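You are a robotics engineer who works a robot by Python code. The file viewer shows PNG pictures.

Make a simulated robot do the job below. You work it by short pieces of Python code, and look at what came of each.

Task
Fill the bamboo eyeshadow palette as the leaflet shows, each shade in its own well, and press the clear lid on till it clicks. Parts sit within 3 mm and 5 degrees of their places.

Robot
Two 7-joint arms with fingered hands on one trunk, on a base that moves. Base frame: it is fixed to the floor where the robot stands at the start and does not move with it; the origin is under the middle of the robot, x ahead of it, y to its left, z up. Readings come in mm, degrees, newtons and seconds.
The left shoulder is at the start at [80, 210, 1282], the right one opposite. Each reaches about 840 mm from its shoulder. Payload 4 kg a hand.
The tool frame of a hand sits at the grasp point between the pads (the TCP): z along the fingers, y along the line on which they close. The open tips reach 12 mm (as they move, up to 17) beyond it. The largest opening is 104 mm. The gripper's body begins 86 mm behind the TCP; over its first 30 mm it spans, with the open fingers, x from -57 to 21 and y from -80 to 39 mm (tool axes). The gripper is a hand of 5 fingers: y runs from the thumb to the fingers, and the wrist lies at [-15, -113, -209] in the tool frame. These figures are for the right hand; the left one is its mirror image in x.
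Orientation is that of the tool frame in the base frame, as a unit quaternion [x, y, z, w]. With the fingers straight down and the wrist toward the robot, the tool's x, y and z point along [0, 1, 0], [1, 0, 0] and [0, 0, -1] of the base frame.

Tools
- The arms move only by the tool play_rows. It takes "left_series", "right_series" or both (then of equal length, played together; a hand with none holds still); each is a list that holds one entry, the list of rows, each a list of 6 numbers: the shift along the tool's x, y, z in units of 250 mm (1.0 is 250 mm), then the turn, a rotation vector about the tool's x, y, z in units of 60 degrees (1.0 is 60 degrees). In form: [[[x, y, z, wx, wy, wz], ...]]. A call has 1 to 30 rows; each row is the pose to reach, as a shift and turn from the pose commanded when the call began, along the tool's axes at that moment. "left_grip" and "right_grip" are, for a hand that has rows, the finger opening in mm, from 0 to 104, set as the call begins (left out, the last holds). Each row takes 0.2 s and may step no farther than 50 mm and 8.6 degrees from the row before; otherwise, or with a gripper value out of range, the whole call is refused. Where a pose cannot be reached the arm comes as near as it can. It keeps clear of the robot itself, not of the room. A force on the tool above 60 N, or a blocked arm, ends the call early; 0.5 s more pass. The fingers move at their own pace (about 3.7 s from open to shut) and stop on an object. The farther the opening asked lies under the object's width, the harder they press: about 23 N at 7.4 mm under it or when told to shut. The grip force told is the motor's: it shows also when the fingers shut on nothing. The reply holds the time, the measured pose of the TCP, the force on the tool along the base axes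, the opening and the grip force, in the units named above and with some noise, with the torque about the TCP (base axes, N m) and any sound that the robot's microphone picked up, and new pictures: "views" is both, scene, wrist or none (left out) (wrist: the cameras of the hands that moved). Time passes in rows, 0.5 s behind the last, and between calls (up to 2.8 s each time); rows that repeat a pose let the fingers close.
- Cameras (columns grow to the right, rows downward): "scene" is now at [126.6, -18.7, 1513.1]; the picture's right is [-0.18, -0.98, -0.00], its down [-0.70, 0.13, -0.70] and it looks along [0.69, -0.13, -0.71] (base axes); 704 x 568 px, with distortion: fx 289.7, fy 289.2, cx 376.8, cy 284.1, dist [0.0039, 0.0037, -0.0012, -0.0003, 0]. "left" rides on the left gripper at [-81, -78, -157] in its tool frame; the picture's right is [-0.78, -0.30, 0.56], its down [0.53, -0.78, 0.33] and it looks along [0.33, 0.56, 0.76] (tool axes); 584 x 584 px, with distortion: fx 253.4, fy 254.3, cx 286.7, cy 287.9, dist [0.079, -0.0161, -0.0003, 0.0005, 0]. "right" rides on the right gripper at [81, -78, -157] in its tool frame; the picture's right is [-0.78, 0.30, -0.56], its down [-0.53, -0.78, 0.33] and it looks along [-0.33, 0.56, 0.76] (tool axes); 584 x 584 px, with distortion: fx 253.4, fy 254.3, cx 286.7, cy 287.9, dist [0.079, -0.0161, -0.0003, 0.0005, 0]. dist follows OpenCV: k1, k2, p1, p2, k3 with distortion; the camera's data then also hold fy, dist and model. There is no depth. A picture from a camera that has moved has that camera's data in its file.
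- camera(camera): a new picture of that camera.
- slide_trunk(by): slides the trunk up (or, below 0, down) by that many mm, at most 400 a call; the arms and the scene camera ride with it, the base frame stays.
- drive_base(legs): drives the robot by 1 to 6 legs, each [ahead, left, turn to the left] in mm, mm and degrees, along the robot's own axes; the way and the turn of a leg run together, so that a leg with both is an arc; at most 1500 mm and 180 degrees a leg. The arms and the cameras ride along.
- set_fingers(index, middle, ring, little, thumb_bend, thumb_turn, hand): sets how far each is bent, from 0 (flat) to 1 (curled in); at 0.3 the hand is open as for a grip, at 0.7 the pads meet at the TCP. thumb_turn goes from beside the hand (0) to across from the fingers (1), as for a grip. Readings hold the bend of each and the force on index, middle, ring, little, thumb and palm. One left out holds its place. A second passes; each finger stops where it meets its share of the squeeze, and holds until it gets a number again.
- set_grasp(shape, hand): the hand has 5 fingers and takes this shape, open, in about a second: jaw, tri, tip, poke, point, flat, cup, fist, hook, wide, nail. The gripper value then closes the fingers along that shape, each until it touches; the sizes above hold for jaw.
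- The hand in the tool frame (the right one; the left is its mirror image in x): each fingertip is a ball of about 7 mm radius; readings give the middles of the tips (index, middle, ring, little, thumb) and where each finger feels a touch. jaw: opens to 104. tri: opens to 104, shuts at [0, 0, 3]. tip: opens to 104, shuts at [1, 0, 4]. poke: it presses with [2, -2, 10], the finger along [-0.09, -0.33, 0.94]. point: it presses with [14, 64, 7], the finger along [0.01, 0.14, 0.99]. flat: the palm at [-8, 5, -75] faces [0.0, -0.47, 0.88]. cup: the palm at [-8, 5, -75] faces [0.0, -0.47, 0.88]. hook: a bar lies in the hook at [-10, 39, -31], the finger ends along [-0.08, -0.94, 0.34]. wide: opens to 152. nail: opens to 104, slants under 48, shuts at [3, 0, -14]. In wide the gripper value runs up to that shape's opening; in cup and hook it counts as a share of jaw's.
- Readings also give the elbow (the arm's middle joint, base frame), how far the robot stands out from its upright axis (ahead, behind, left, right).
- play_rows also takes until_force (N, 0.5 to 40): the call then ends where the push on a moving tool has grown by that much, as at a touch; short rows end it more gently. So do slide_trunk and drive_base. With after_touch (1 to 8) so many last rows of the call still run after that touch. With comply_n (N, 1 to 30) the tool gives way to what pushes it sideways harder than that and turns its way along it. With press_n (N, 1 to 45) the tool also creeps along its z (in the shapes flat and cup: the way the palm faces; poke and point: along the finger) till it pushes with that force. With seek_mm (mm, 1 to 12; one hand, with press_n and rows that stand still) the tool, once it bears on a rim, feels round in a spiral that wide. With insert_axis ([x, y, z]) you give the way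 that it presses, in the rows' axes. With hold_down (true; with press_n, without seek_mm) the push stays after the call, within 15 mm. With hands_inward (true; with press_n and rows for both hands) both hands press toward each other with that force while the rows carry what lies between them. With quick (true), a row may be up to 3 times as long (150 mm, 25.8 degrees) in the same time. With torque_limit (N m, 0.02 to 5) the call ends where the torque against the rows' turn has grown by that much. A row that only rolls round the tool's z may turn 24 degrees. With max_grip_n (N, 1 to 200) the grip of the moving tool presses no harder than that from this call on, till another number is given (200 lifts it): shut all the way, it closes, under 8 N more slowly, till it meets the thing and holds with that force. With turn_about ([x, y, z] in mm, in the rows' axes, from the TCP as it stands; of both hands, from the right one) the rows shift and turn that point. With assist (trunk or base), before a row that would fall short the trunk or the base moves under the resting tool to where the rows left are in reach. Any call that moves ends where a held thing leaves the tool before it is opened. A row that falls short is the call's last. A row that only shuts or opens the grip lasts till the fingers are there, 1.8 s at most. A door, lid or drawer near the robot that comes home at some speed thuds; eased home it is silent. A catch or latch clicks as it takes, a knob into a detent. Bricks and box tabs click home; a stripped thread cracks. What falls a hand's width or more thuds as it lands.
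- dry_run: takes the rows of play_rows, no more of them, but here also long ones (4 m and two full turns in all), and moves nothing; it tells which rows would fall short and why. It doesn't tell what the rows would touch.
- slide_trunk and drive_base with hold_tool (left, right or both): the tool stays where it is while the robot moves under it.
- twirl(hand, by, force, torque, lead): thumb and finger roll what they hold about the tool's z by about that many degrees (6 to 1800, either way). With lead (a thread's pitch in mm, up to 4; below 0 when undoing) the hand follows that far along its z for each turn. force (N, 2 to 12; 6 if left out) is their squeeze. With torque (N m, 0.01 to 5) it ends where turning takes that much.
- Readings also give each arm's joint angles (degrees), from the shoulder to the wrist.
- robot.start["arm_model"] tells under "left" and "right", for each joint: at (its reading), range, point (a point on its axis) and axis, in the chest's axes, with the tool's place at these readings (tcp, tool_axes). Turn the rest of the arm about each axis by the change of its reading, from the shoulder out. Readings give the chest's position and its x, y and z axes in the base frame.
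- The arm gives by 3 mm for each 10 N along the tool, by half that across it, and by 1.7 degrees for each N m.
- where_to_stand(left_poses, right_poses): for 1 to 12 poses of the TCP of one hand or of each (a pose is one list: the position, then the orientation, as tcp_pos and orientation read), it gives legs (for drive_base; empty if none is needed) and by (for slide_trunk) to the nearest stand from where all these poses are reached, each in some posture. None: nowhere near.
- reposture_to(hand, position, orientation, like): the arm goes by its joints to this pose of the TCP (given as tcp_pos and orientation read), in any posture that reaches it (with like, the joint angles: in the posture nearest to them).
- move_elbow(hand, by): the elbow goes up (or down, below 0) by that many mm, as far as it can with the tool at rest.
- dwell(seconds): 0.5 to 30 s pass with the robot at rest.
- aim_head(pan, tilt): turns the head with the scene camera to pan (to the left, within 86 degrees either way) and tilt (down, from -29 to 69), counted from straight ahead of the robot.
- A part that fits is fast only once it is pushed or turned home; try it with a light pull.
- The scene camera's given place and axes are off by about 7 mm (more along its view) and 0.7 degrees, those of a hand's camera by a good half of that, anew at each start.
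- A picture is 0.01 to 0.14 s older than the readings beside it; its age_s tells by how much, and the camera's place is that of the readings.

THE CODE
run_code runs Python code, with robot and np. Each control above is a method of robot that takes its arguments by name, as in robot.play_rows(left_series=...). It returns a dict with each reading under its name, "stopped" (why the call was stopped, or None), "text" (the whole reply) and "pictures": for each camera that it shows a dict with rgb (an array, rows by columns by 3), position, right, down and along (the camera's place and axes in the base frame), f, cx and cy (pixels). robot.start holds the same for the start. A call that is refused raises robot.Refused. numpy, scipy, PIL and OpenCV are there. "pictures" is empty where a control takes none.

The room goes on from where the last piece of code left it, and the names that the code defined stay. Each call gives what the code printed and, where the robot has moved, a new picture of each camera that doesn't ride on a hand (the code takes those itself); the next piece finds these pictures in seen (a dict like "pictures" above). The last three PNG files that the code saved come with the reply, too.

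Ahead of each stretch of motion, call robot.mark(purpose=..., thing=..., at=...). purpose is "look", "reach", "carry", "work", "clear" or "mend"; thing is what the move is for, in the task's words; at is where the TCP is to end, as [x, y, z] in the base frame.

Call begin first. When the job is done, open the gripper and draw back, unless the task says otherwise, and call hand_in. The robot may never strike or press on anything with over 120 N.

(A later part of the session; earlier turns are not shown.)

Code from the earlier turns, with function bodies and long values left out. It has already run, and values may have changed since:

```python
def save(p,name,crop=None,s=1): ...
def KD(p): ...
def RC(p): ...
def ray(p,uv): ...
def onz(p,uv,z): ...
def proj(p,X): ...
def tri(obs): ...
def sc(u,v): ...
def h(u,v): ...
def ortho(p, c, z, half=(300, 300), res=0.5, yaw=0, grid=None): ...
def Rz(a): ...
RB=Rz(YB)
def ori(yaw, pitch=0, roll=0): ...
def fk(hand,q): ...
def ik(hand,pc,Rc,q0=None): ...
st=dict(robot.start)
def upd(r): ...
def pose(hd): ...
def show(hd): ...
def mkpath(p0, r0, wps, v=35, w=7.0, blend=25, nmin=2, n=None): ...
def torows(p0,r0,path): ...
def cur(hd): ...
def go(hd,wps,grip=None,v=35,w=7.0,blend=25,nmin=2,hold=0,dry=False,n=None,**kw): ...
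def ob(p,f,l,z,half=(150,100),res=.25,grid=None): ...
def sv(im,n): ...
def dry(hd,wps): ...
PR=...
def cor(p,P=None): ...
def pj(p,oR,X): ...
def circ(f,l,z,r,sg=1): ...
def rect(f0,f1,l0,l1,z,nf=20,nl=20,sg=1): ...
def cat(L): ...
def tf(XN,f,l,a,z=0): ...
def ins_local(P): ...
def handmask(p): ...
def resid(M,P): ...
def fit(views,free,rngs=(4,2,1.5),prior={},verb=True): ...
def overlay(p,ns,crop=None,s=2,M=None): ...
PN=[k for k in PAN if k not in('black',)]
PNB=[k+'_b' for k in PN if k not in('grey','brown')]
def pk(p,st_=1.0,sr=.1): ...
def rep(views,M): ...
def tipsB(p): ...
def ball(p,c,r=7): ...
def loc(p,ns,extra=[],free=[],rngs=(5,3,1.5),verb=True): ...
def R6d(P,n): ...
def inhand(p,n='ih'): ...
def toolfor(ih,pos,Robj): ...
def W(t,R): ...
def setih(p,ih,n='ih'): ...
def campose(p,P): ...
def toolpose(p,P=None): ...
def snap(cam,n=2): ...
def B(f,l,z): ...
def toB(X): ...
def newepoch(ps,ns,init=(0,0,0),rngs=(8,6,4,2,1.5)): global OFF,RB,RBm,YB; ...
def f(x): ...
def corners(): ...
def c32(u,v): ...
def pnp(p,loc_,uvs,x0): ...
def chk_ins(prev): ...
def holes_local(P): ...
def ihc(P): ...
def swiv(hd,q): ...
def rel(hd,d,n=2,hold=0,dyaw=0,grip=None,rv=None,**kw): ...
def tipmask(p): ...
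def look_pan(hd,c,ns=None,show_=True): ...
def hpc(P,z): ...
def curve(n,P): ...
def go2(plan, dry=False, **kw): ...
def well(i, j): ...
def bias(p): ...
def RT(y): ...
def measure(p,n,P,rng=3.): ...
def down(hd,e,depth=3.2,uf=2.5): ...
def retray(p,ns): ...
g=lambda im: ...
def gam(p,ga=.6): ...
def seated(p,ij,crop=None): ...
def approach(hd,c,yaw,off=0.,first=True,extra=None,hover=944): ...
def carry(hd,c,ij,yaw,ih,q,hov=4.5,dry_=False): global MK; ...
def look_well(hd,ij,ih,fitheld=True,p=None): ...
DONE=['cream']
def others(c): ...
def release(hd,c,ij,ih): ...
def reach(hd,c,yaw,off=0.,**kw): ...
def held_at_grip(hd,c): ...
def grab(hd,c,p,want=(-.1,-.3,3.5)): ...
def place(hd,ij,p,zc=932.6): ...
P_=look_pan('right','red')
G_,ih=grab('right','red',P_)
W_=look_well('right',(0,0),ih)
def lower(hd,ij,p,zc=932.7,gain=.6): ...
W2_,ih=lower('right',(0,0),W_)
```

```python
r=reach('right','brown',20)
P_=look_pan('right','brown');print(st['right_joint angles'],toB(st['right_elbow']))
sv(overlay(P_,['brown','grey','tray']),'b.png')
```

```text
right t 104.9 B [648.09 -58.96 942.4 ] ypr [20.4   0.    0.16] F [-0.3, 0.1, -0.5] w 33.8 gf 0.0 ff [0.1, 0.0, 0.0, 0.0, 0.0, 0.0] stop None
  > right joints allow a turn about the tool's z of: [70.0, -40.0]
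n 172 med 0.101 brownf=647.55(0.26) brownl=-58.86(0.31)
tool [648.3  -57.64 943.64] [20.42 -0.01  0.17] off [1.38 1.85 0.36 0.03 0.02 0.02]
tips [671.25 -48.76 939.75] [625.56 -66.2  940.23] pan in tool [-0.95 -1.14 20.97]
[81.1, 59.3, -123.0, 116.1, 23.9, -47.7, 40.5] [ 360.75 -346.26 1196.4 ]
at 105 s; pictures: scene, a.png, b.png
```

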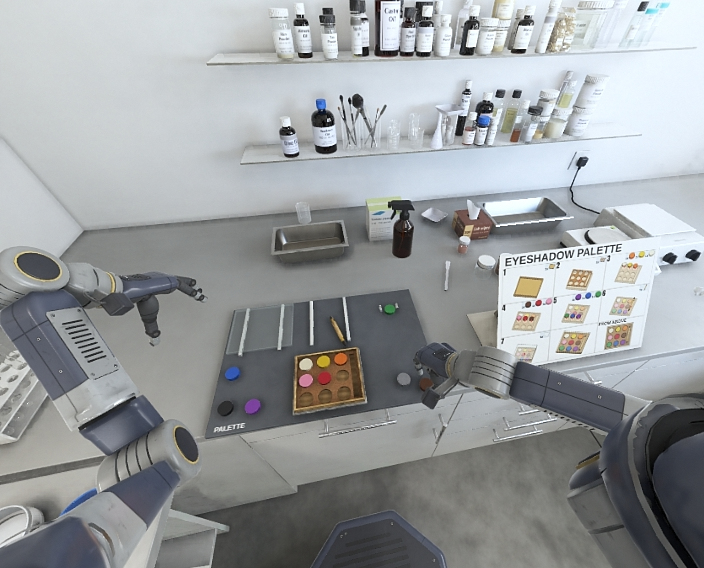

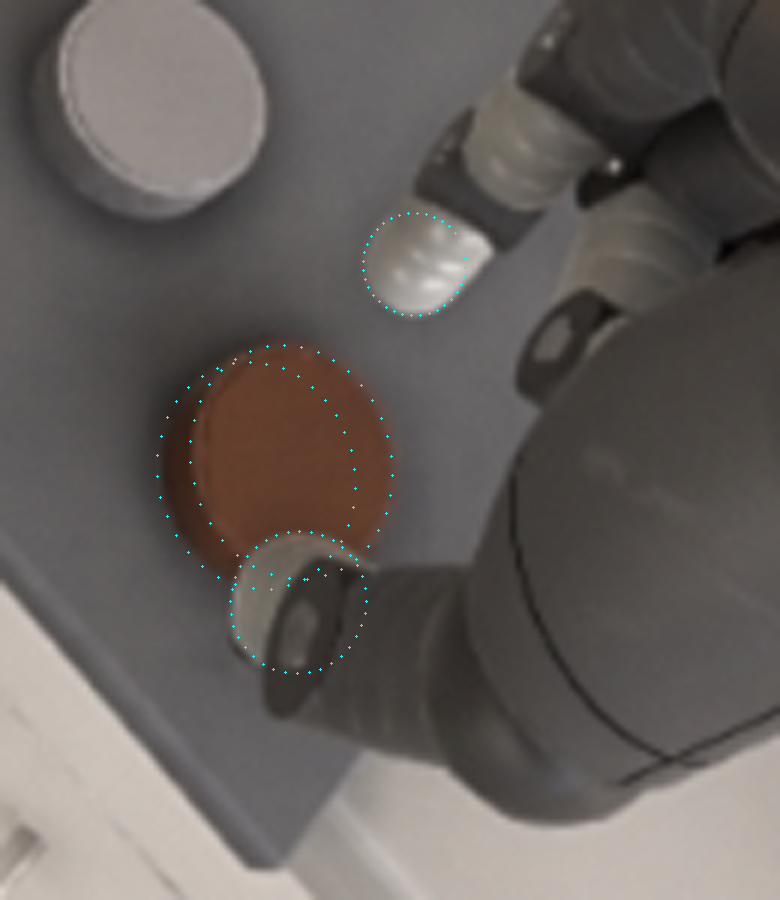

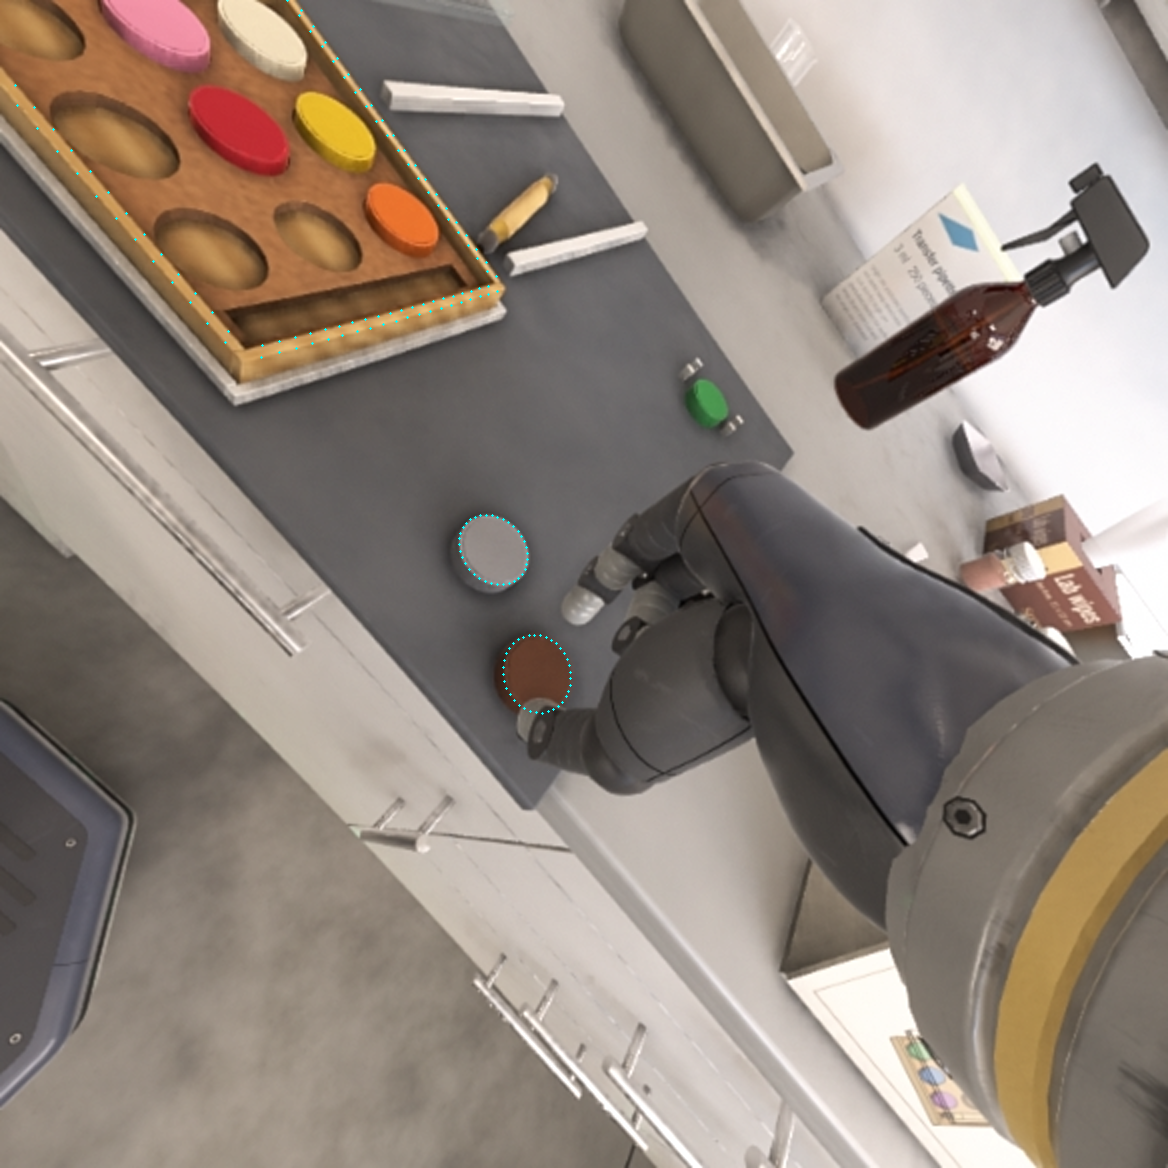

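```python
RP_brown=P_
def grab(hd,c,p,want=(-.1,-.3,3.6)):
    t,R=toolpose(p);d=np.array([PR[c+'f'],PR[c+'l'],PR['zp']])-R@want-t
    assert np.hypot(*d[:2])<4,d
    d=d*[.65,.65,1]
    p0,r0=cur(hd);go(hd,[(p0+RB.apply(d*[1,1,.5]),r0),(p0+RB.apply(d+[0,0,.3]),r0)],v=9,blend=3,grip=40)
    q=look_pan(hd,c,show_=False)
    t,R=toolpose(q);d=np.array([PR[c+'f'],PR[c+'l'],PR['zp']])-R@want-t;print('residual',d)
    assert np.linalg.norm(d)<2.8
    d=.6*d*(np.abs(d)>[1.2,1.2,.9])
    rel(hd,d,1,hold=2 if d.any() else 0,grip=20,max_grip_n=5)
    assert 24<st[hd+'_width']<32 and st[hd+'_finger forces'][0]>1 and st[hd+'_finger forces'][4]>1
    return held_at_grip(hd,c)
G_,ih=grab('right','brown',P_)
carry('right','brown',(0,-1),42,ih,G_)
W_=look_well('right',(0,-1),ih);print('bias',bias(W_))
```

```text
right t 106.2 B [648.63 -58.96 924.8 ] ypr [20.4   0.    0.16] F [0.2, 0.0, 0.0] w 37.6 gf 0.0 ff [0.2, 0.0, 0.1, 0.0, 0.0, 0.1] stop None
  > right joints allow a turn about the tool's z of: [120.0, -40.0]
n 162 med 0.103 brownf=647.35(0.29) brownl=-58.76(0.28)
tool [648.72 -58.04 926.02] [20.39 -0.02  0.15] off [ 0.6   0.73 -0.59 -0.01  0.05 -0.02]
tips [673.97 -48.21 921.53] [622.39 -67.28 922.71] pan in tool [-0.21 -1.53  3.35]
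residual [-1.12 -0.53  0.25]
right t 107.3 B [648.52 -58.68 925.1 ] ypr [20.4   0.    0.16] F [0.0, -0.8, 1.2] w 28.5 gf 4.5 ff [3.3, 0.0, 0.0, 0.1, 3.6, 0.0] stop None
  tips [-0.2, 21.0, 4.2] [0.2, -21.7, 3.1] M [0.0, -0.02, -0.02]
  > right_mean force: [0.14, 0.25, 0.34]
  > right_touch: [[-1.0, 16.0, 3.8], -, -, -, [0.5, -15.5, 3.8]]
n 156 med 0.098 brownf=647.86(0.34) brownl=-58.63(0.30)
tool [648.7  -57.7  926.17] [20.4  -0.03  0.17] off [ 0.64  0.8  -0.72 -0.02  0.05 -0.03]
tips [668.45 -50.55 921.98] [628.29 -65.07 923.06] pan in tool [-0.59 -1.12  3.5 ]
in hand [-0.32 -1.2   3.5 ]
right t 110.1 B [704.43 136.74 937.9 ] ypr [42.32 -0.25  0.04] F [0.4, 0.1, 0.1] w 28.4 gf 4.3 ff [4.5, 0.0, 0.1, 0.0, 4.5, 0.0] stop None
  > right joints allow a turn about the tool's z of: [160.0, -180.0]
[33.8, 54.1, -101.8, 95.3, 32.6, -51.0, 34.5]
n 61 med 0.08 tool [704.49 137.42 938.61] [42.33 -0.27 -0.01] off [ 0.95 -0.1  -0.17 -0.05  0.02  0.06] tray/ins [704.98 170.5   -0.12 704.6  180.7  179.83]
 held n [10] med 0.19 slip [0.92 0.62 0.  ]
 well - pan bottom [-0.34 -0.16 -4.32] (rigid [ 0.59  0.46 -4.32] ) tips [718.92 150.56 934.7 ] [688.32 122.97 935.41]
bias [-0.09  0.01  0.93]
at 110 s; pictures: scene, grip.png, a.png
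```

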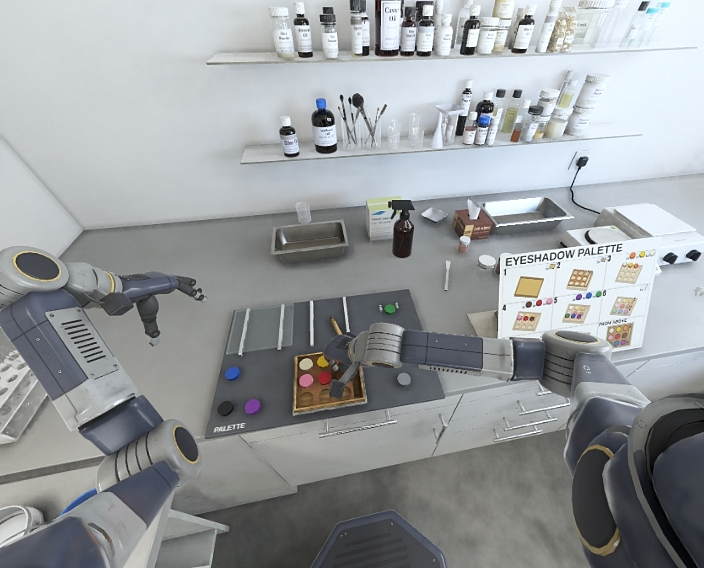

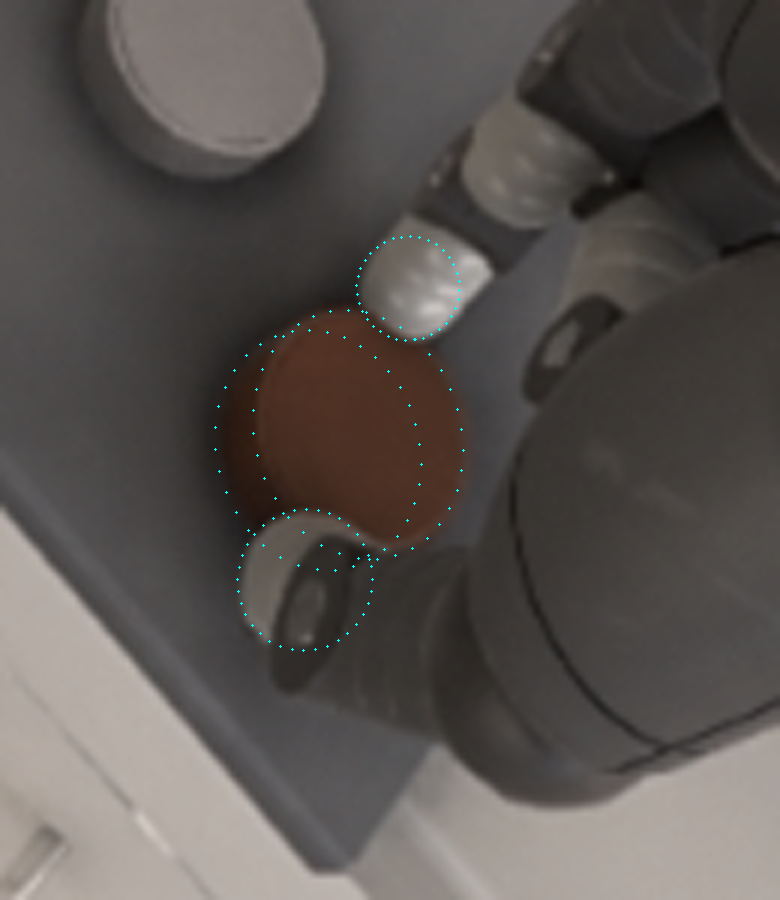

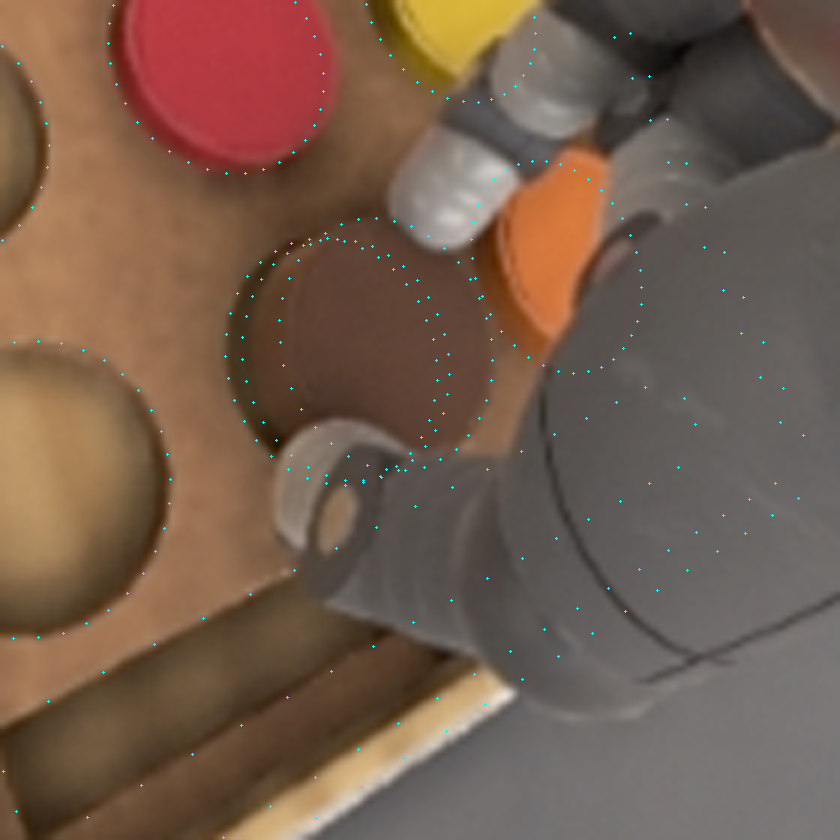

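```python
W_['err']=.7*W_['err']+.3*W_['err0']
W2_,ih=lower('right',(0,-1),W_);print(st['right_touch'])
if W2_['err'][2]>.8 and not st['stopped']: E_=release('right','brown',(0,-1),ih)
```

```text
right t 111.4 B [704.78 137.2  930.6 ] ypr [42.22 -0.41  0.01] F [-0.2, 0.8, 0.1] w 28.4 gf 4.5 ff [4.5, 0.0, 0.0, 0.0, 4.5, 0.0] stop None
  > right joints allow a turn about the tool's z of: [160.0, -170.0]
n 63 med 0.12 tool [705.23 137.76 932.93] [42.23 -0.38 -0.02] off [ 0.35  0.87 -0.22 -0.01 -0.02 -0.05] tray/ins [704.92 170.68  -0.12 705.06 180.79 180.07]
 held n [10, 8] med 0.18 slip [-0.19 -0.13 -0.  ]
 well - pan bottom [-0.26 -0.3   1.36] (rigid [-0.45 -0.43  1.36] ) tips [719.69 150.88 929.06] [689.04 123.34 929.68]
[[0.6, 16.1, 4.0], None, None, None, [-0.4, -15.4, 4.4]]
right t 112.5 B [704.88 137.78 931.1 ] ypr [42.22 -0.41  0.01] F [-0.2, 0.1, 0.4] w 33.4 gf 0.1 ff [0.0, 0.0, 0.1, 0.1, 0.1, 0.0] stop None
  tips [-0.7, 23.7, 4.0] [-0.5, -24.4, 2.9] M [-0.01, -0.02, -0.02]
  > right_mean force: [-0.08, 0.08, -0.01]
n 61 med 0.07 tool [705.37 138.37 933.36] [42.2  -0.36 -0.04] off [ 0.42  1.25  0.82  0.02 -0.01 -0.05] tray/ins [704.92 170.66  -0.17 705.09 180.81 180.07]
 well - pan bottom [-0.55 -1.01  0.93] (rigid [-0.55 -1.01  0.93] ) tips [723.41 153.78 929.51] [687.64 121.62 930.31]
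n 14 med 0.066 hf=705.14(0.50) hl=136.99(0.31) hz=926.15(1.06) hp=0.24(4.08) hr=1.85(3.59)
well [705.15 136.95 920.78]
at 112 s; pictures: scene, a.png, seat.png
```

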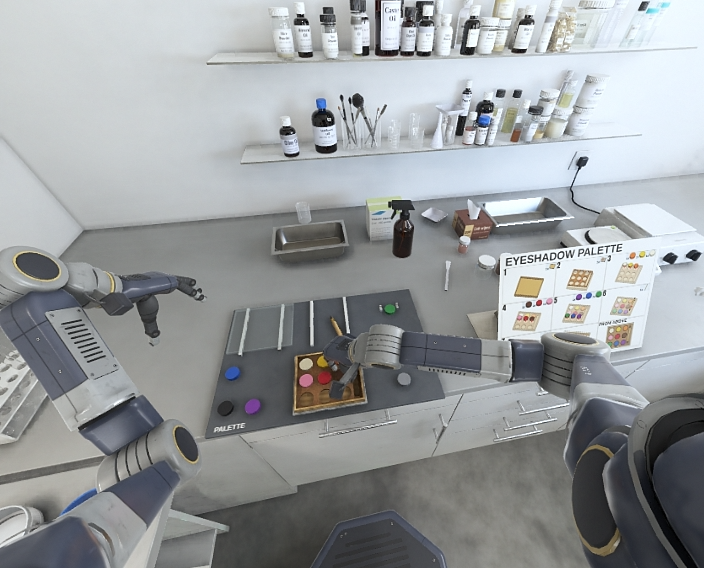

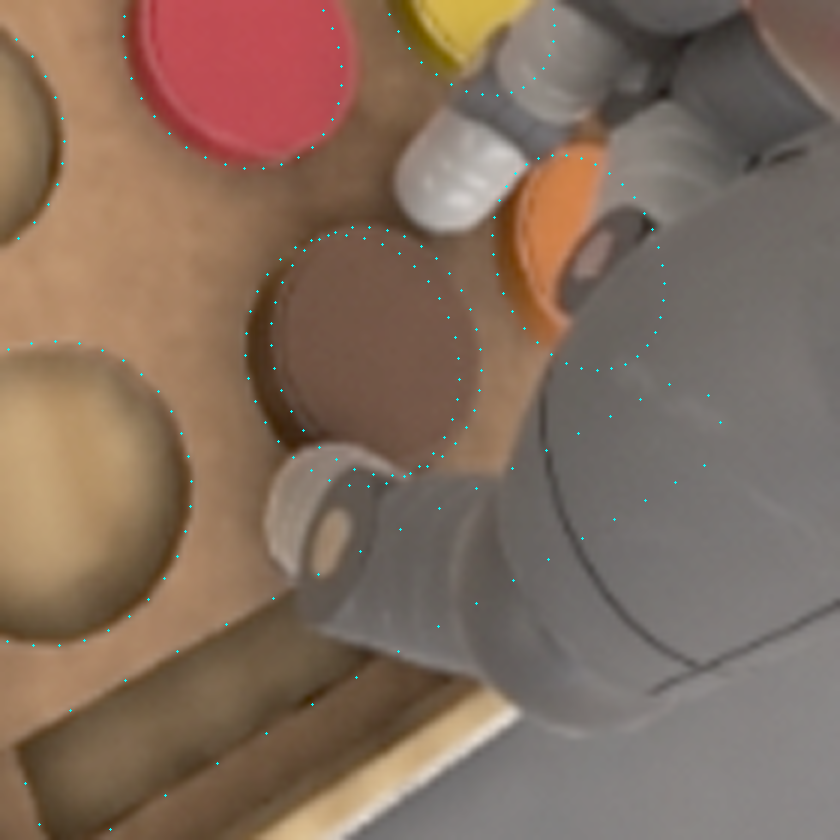

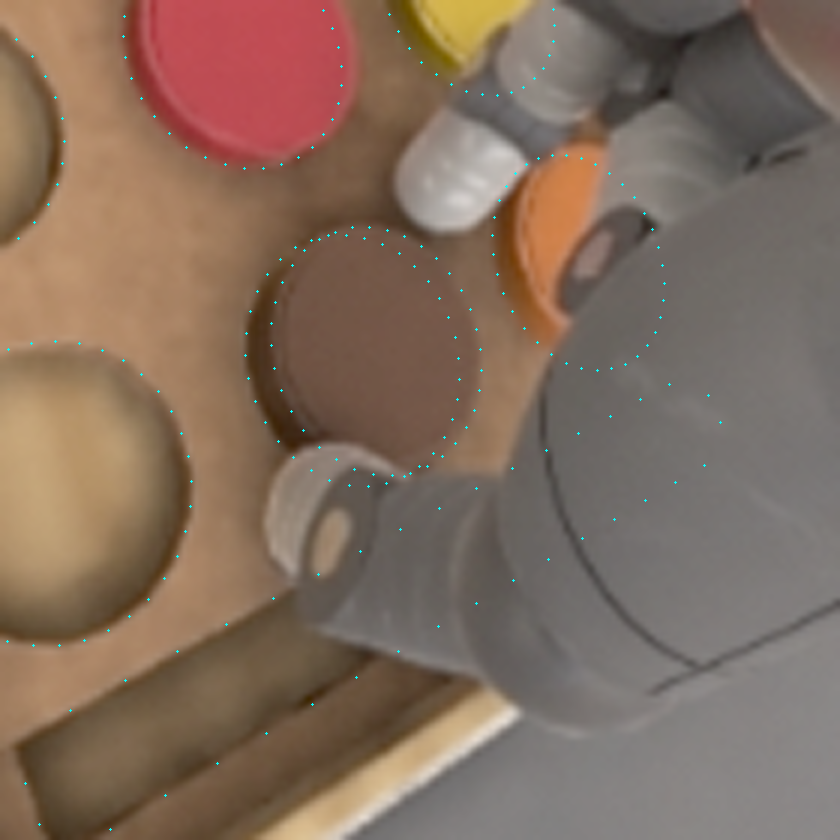

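```python
r=reach('right','green',5,4.2)
P_=look_pan('right','green');print(st['right_joint angles'],toB(st['right_elbow']))
sv(overlay(P_,['green','r0','r1','tray']),'b.png')
```

```text
right t 115.3 B [894.35 -24.9  943.  ] ypr [ 5.12 -0.16  0.02] F [0.1, 0.0, -0.4] w 34.3 gf 0.2 ff [0.0, 0.0, 0.1, 0.0, 0.1, 0.1] stop None
  > right joints allow a turn about the tool's z of: [90.0, -80.0]
n 32 med 0.086 greenf=893.64(0.59) greenl=-19.74(0.59)
tool [894.95 -23.53 943.03] [ 5.08  0.01 -0.21] off [-0.13  1.04  0.24  0.02 -0.02 -0.  ]
tips [918.62 -22.14 939.03] [870.69 -26.19 940.14] pan in tool [ 3.96 -0.97 20.35]
[32.0, 60.6, -87.1, 65.3, 37.9, -50.0, 41.4] [ 548.58 -236.21 1195.5 ]
at 115 s; pictures: scene, a.png, b.png
```

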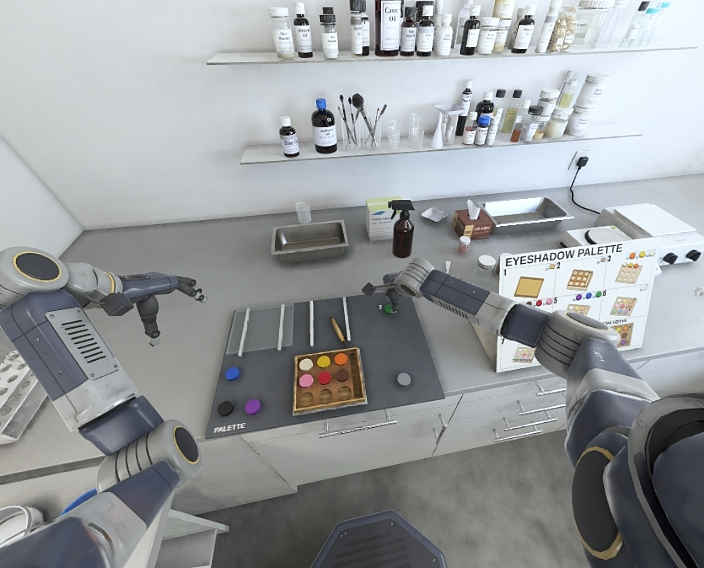

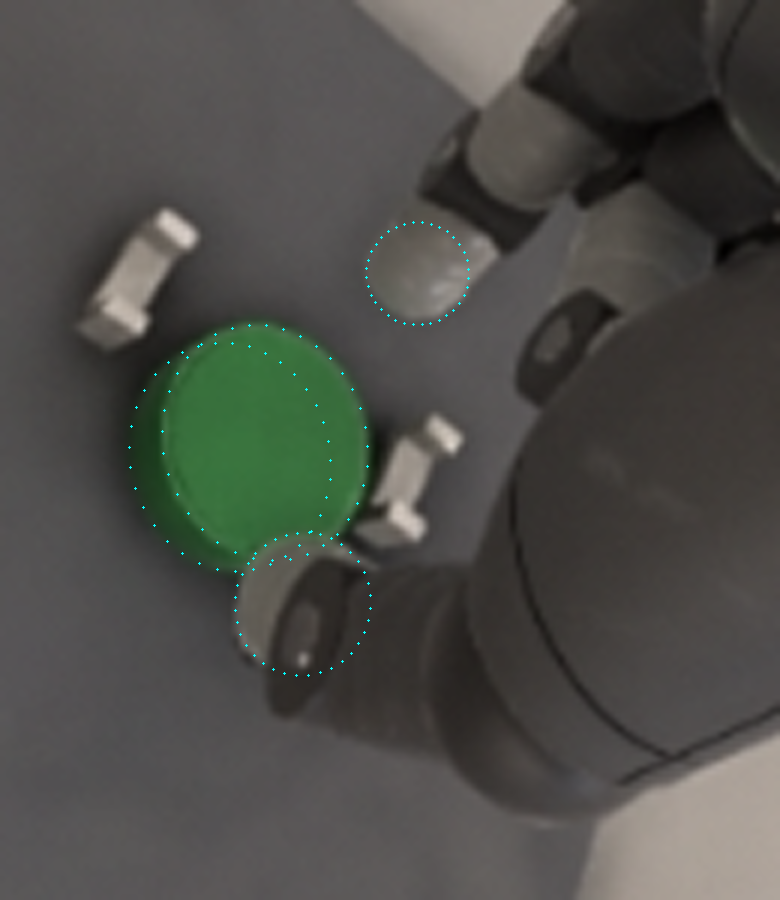

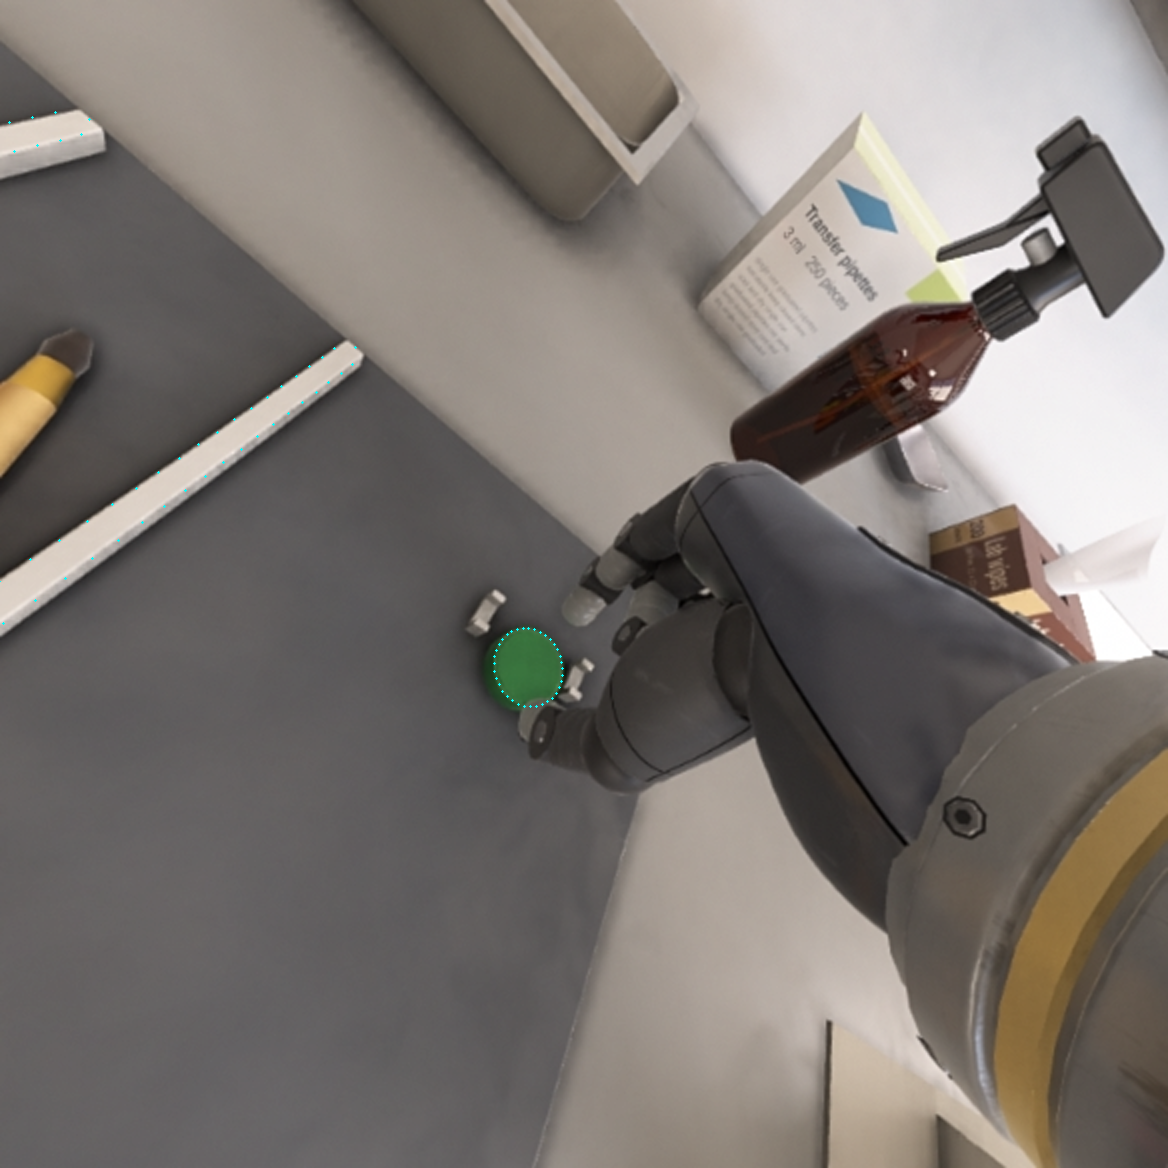

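```python
def others(c): return [n for n in PN+PNB+['r0','r1'] if n.split('_')[0] not in DONE+[c]]+EXTRA
EXTRA=['mat']
P_=look_pan('right','green')
G_,ih=grab('right','green',P_,want=(4.0,-.3,3.0))
EXTRA=[]
carry('right','green',(-1,1),48,ih,G_,hov=5.5)
W_=look_well('right',(-1,1),ih);print('bias',bias(W_))
```

```text
n 59 med 0.093 greenf=893.90(0.32) greenl=-20.32(0.30)
tool [894.75 -23.79 943.81] [ 5.1   0.01 -0.23] off [-0.34  0.8   1.    0.02 -0.01 -0.03]
tips [918.42 -22.4  939.81] [870.49 -26.47 940.92] pan in tool [ 3.62 -0.54 21.13]
right t 116.5 B [894.94 -24.77 924.6 ] ypr [ 5.12 -0.16  0.02] F [-0.1, 0.8, -0.5] w 39.0 gf 0.1 ff [0.0, 0.1, 0.0, 0.0, 0.0, 0.0] stop None
  > right joints allow a turn about the tool's z of: [90.0, -70.0]
n 61 med 0.094 greenf=893.73(0.32) greenl=-20.49(0.26)
tool [894.95 -23.34 926.27] [ 5.1  -0.04 -0.16] off [ 0.25  0.29  0.89  0.02  0.   -0.03]
tips [922.14 -21.93 921.79] [868.29 -27.13 923.05] pan in tool [ 2.96 -0.96  3.6 ]
residual [-0.57 -1.1  -0.59]
right t 117.6 B [895.07 -24.82 924.7 ] ypr [ 5.12 -0.16  0.02] F [0.0, -0.9, 0.2] w 27.5 gf 4.8 ff [4.3, 0.0, 0.0, 0.0, 4.1, 0.1] stop None
  tips [0.0, 19.3, 4.0] [0.3, -21.9, 3.5] M [-0.02, -0.04, 0.02]
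  > right_mean force: [-0.15, -0.14, -0.03]
  > right_touch: [[0.7, 15.8, 4.1], -, -, -, [0.8, -17.2, 3.3]]
n 55 med 0.086 greenf=894.32(0.39) greenl=-20.43(0.27)
tool [894.98 -23.4  926.43] [ 5.09 -0.05 -0.16] off [ 0.23  0.32  0.94  0.02  0.   -0.03]
tips [914.21 -21.69 922.45] [873.15 -25.05 922.91] pan in tool [ 3.03 -0.4   3.76]
in hand [ 3.2  -0.57  3.76]
right t 121.8 B [663.77 222.69 937.2 ] ypr [48.1  -0.1   0.06] F [0.2, 1.0, 0.2] w 27.2 gf 4.7 ff [4.3, 0.0, 0.0, 0.0, 4.2, 0.0] stop None
  > right joints allow a turn about the tool's z of: [160.0, -170.0]
[17.0, 53.3, -98.3, 92.1, 29.1, -54.3, 41.3]
n 66 med 0.12 tool [663.98 222.16 939.66] [48.09 -0.08  0.12] off [0.94 0.71 0.02 0.02 0.02 0.03] tray/ins [704.89 170.45  -0.16 705.16 180.53 180.1 ]
 held n [14, 11] med 0.09 slip [ 0.03  0.08 -0.  ]
 well - pan bottom [ 0.01  0.31 -5.12] (rigid [ 0.04  0.39 -5.13] ) tips [676.87 236.53 935.69] [649.13 206.07 936.13]
bias [-0.91  0.25  0.12]
at 122 s; pictures: scene, grip.png, a.png
```

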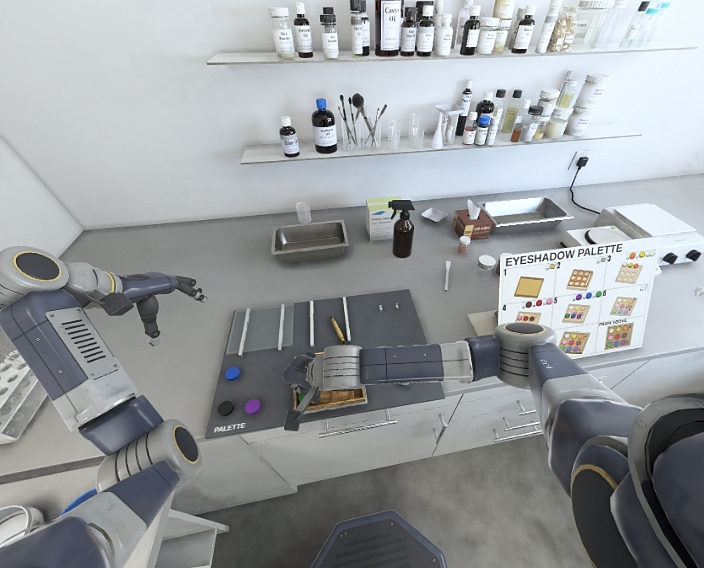

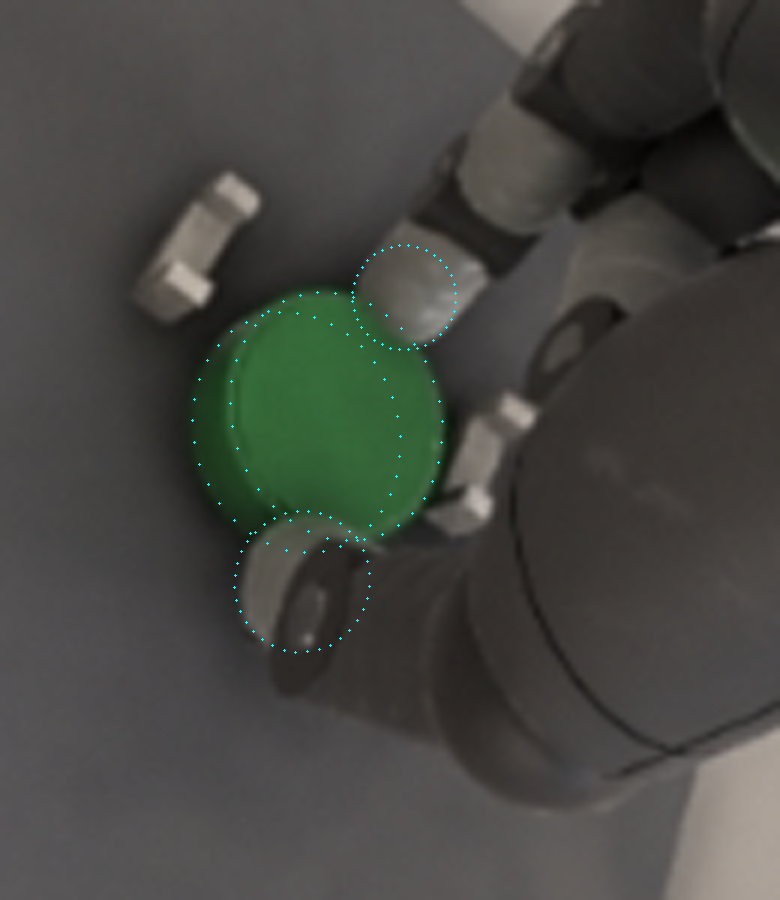

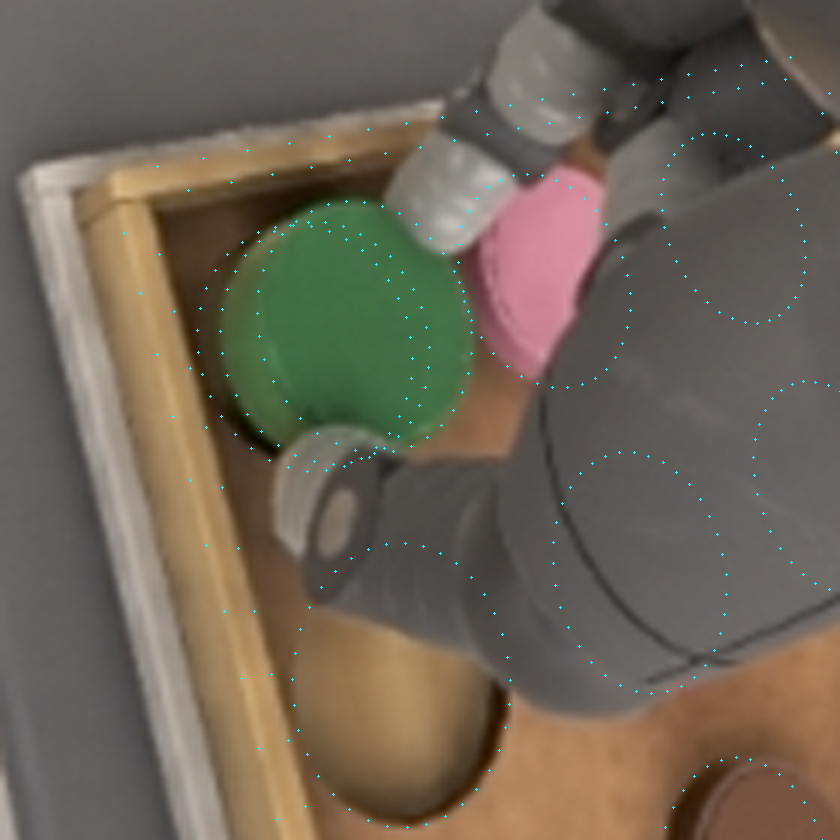

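```python
W2_,ih=lower('right',(-1,1),W_);print(st['right_touch'])
if W2_['err'][2]>.8 and not st['stopped']: E_=release('right','green',(-1,1),ih)
```

```text
right t 122.8 B [662.19 223.14 931.4 ] ypr [48.1  -0.13  0.22] F [-0.4, -0.1, 1.2] w 27.1 gf 5.1 ff [4.3, 0.0, 0.0, 0.0, 4.6, 0.1] stop None
  > right joints allow a turn about the tool's z of: [170.0, -170.0]
n 61 med 0.1 tool [663.68 222.89 932.39] [48.09 -0.16  0.15] off [-0.07  1.15  1.19  0.02  0.    0.02] tray/ins [704.83 170.65  -0.14 705.13 180.63 180.18]
 held n [15, 5] med 0.13 slip [-0.12 -0.04  0.  ]
 well - pan bottom [ 0.34 -0.35  2.15] (rigid [ 0.23 -0.4   2.15] ) tips [676.57 237.27 928.44] [648.83 206.8  928.83]
[[1.1, 15.5, 3.5], None, None, None, [1.1, -17.2, 3.8]]
right t 123.8 B [662.49 222.94 931.4 ] ypr [48.1  -0.1   0.06] F [-0.2, -0.7, 0.1] w 32.7 gf 0.0 ff [0.8, 0.0, 0.1, 0.0, 0.3, 0.0] stop None
  tips [-0.4, 22.2, 3.7] [-0.5, -25.2, 3.5] M [-0.02, 0.02, 0.01]
  > right_mean force: [-0.21, -0.33, -0.15]
  > right_touch: [[3.1, 29.1, 6.4], -, -, -, -]
n 62 med 0.09 tool [664.07 222.7  932.49] [48.07 -0.16  0.12] off [0.   1.18 1.15 0.02 0.   0.02] tray/ins [704.97 170.65  -0.14 705.19 180.66 180.19]
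 well - pan bottom [-0.12 -0.18  2.04] (rigid [-0.12 -0.18  2.04] ) tips [679.2  238.96 928.86] [647.6  203.63 928.92]
n 16 med 0.129 hf=661.22(0.49) hl=224.17(0.31) hz=925.68(1.07) hp=-3.41(4.47) hr=2.02(3.52)
well [661.19 224.36 920.78]
at 124 s; pictures: scene, a.png, seat.png
```

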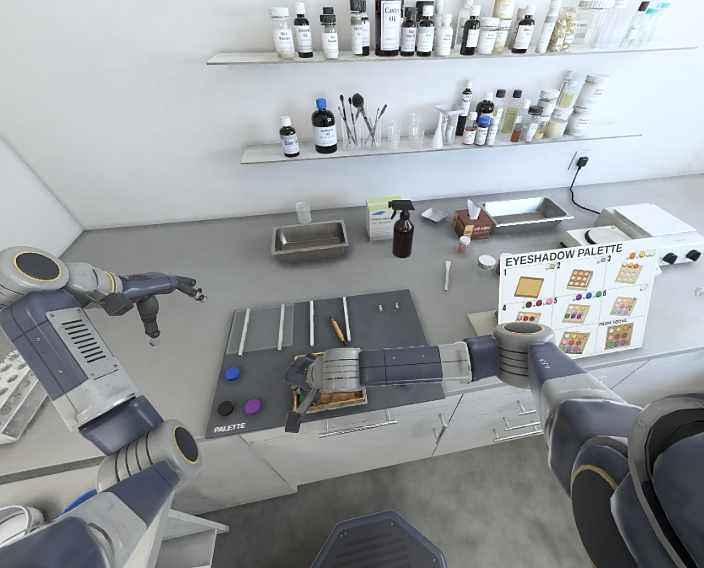

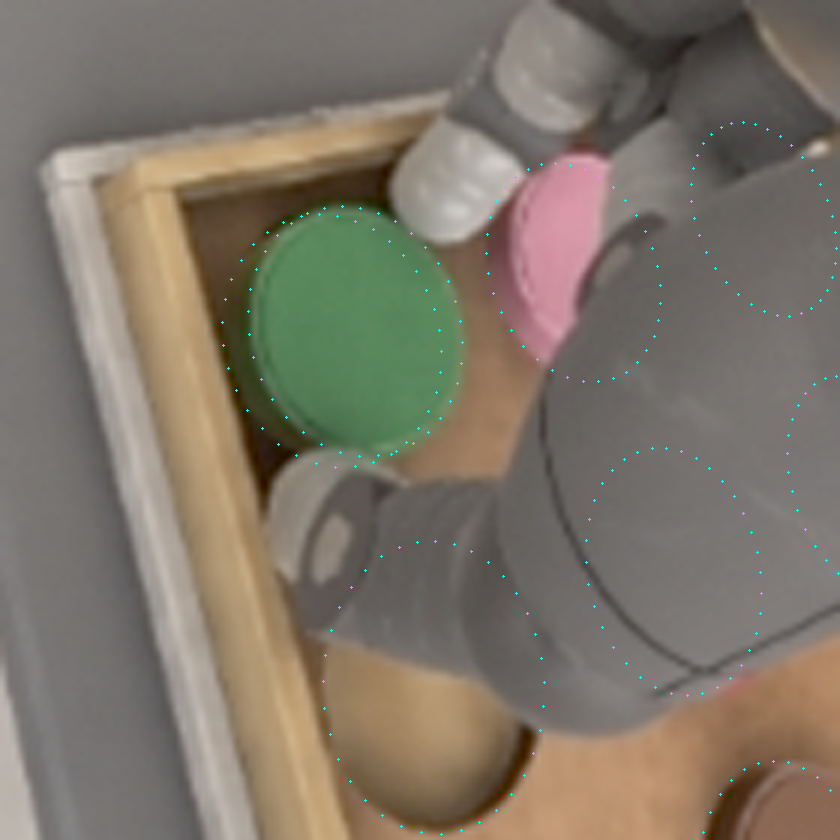

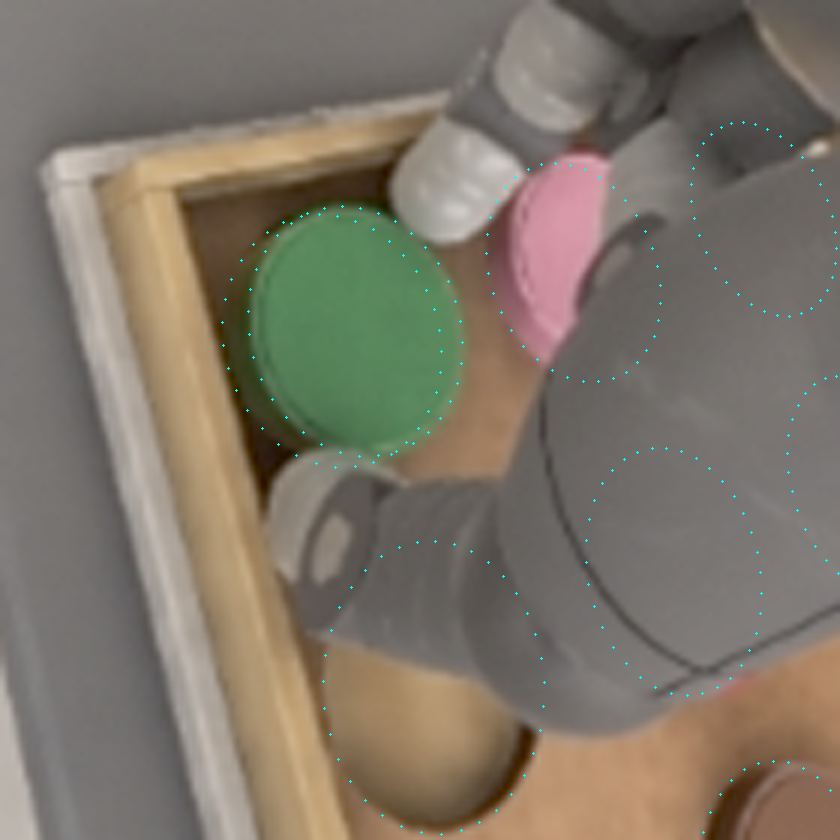

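```python
dry('right',[(cur('right')[0]+[0,0,35],cur('right')[1]),(B(757,403,966),ori(62)),(B(757,403,925),ori(62))])
r=reach('right','blue',62)
EXTRA=['mat']
P_=look_pan('right','blue');print(st['right_joint angles'],toB(st['right_elbow']),st['left_contact_force'])
sv(overlay(P_,['blue','purple','tray','mat']),'b.png')
```

```text
every row is in reach
right fingertips at the last pose, as now bent (base frame): [[864.0, 133.0, 920.0], [850.0, 111.0, 981.0], [859.0, 97.0, 988.0], [866.0, 87.0, 993.0], [829.0, 102.0, 921.0]]
right t 127.0 B [755.34 404.21 942.5 ] ypr [62.05 -0.05 -0.1 ] F [0.2, -0.4, -0.5] w 32.2 gf 0.0 ff [0.0, 0.0, 0.0, 0.0, 0.0, 0.0] stop None
  > right joints allow a turn about the tool's z of: [60.0, -20.0]
n 78 med 0.085 bluef=757.36(0.25) bluel=403.53(0.26)
tool [757.71 403.34 943.48] [62.06 -0.13 -0.11] off [ 0.85  0.42 -0.04 -0.02  0.04  0.  ]
tips [768.53 425.01 938.53] [746.35 380.85 939.93] pan in tool [ 0.43 -0.04 20.81]
[-28.7, 66.5, -76.7, 30.1, 68.7, -38.9, -3.3] [ 581.22   30.66 1215.7 ] [-1.1, 0.0, 0.4]
at 127 s; pictures: scene, a.png, b.png
```

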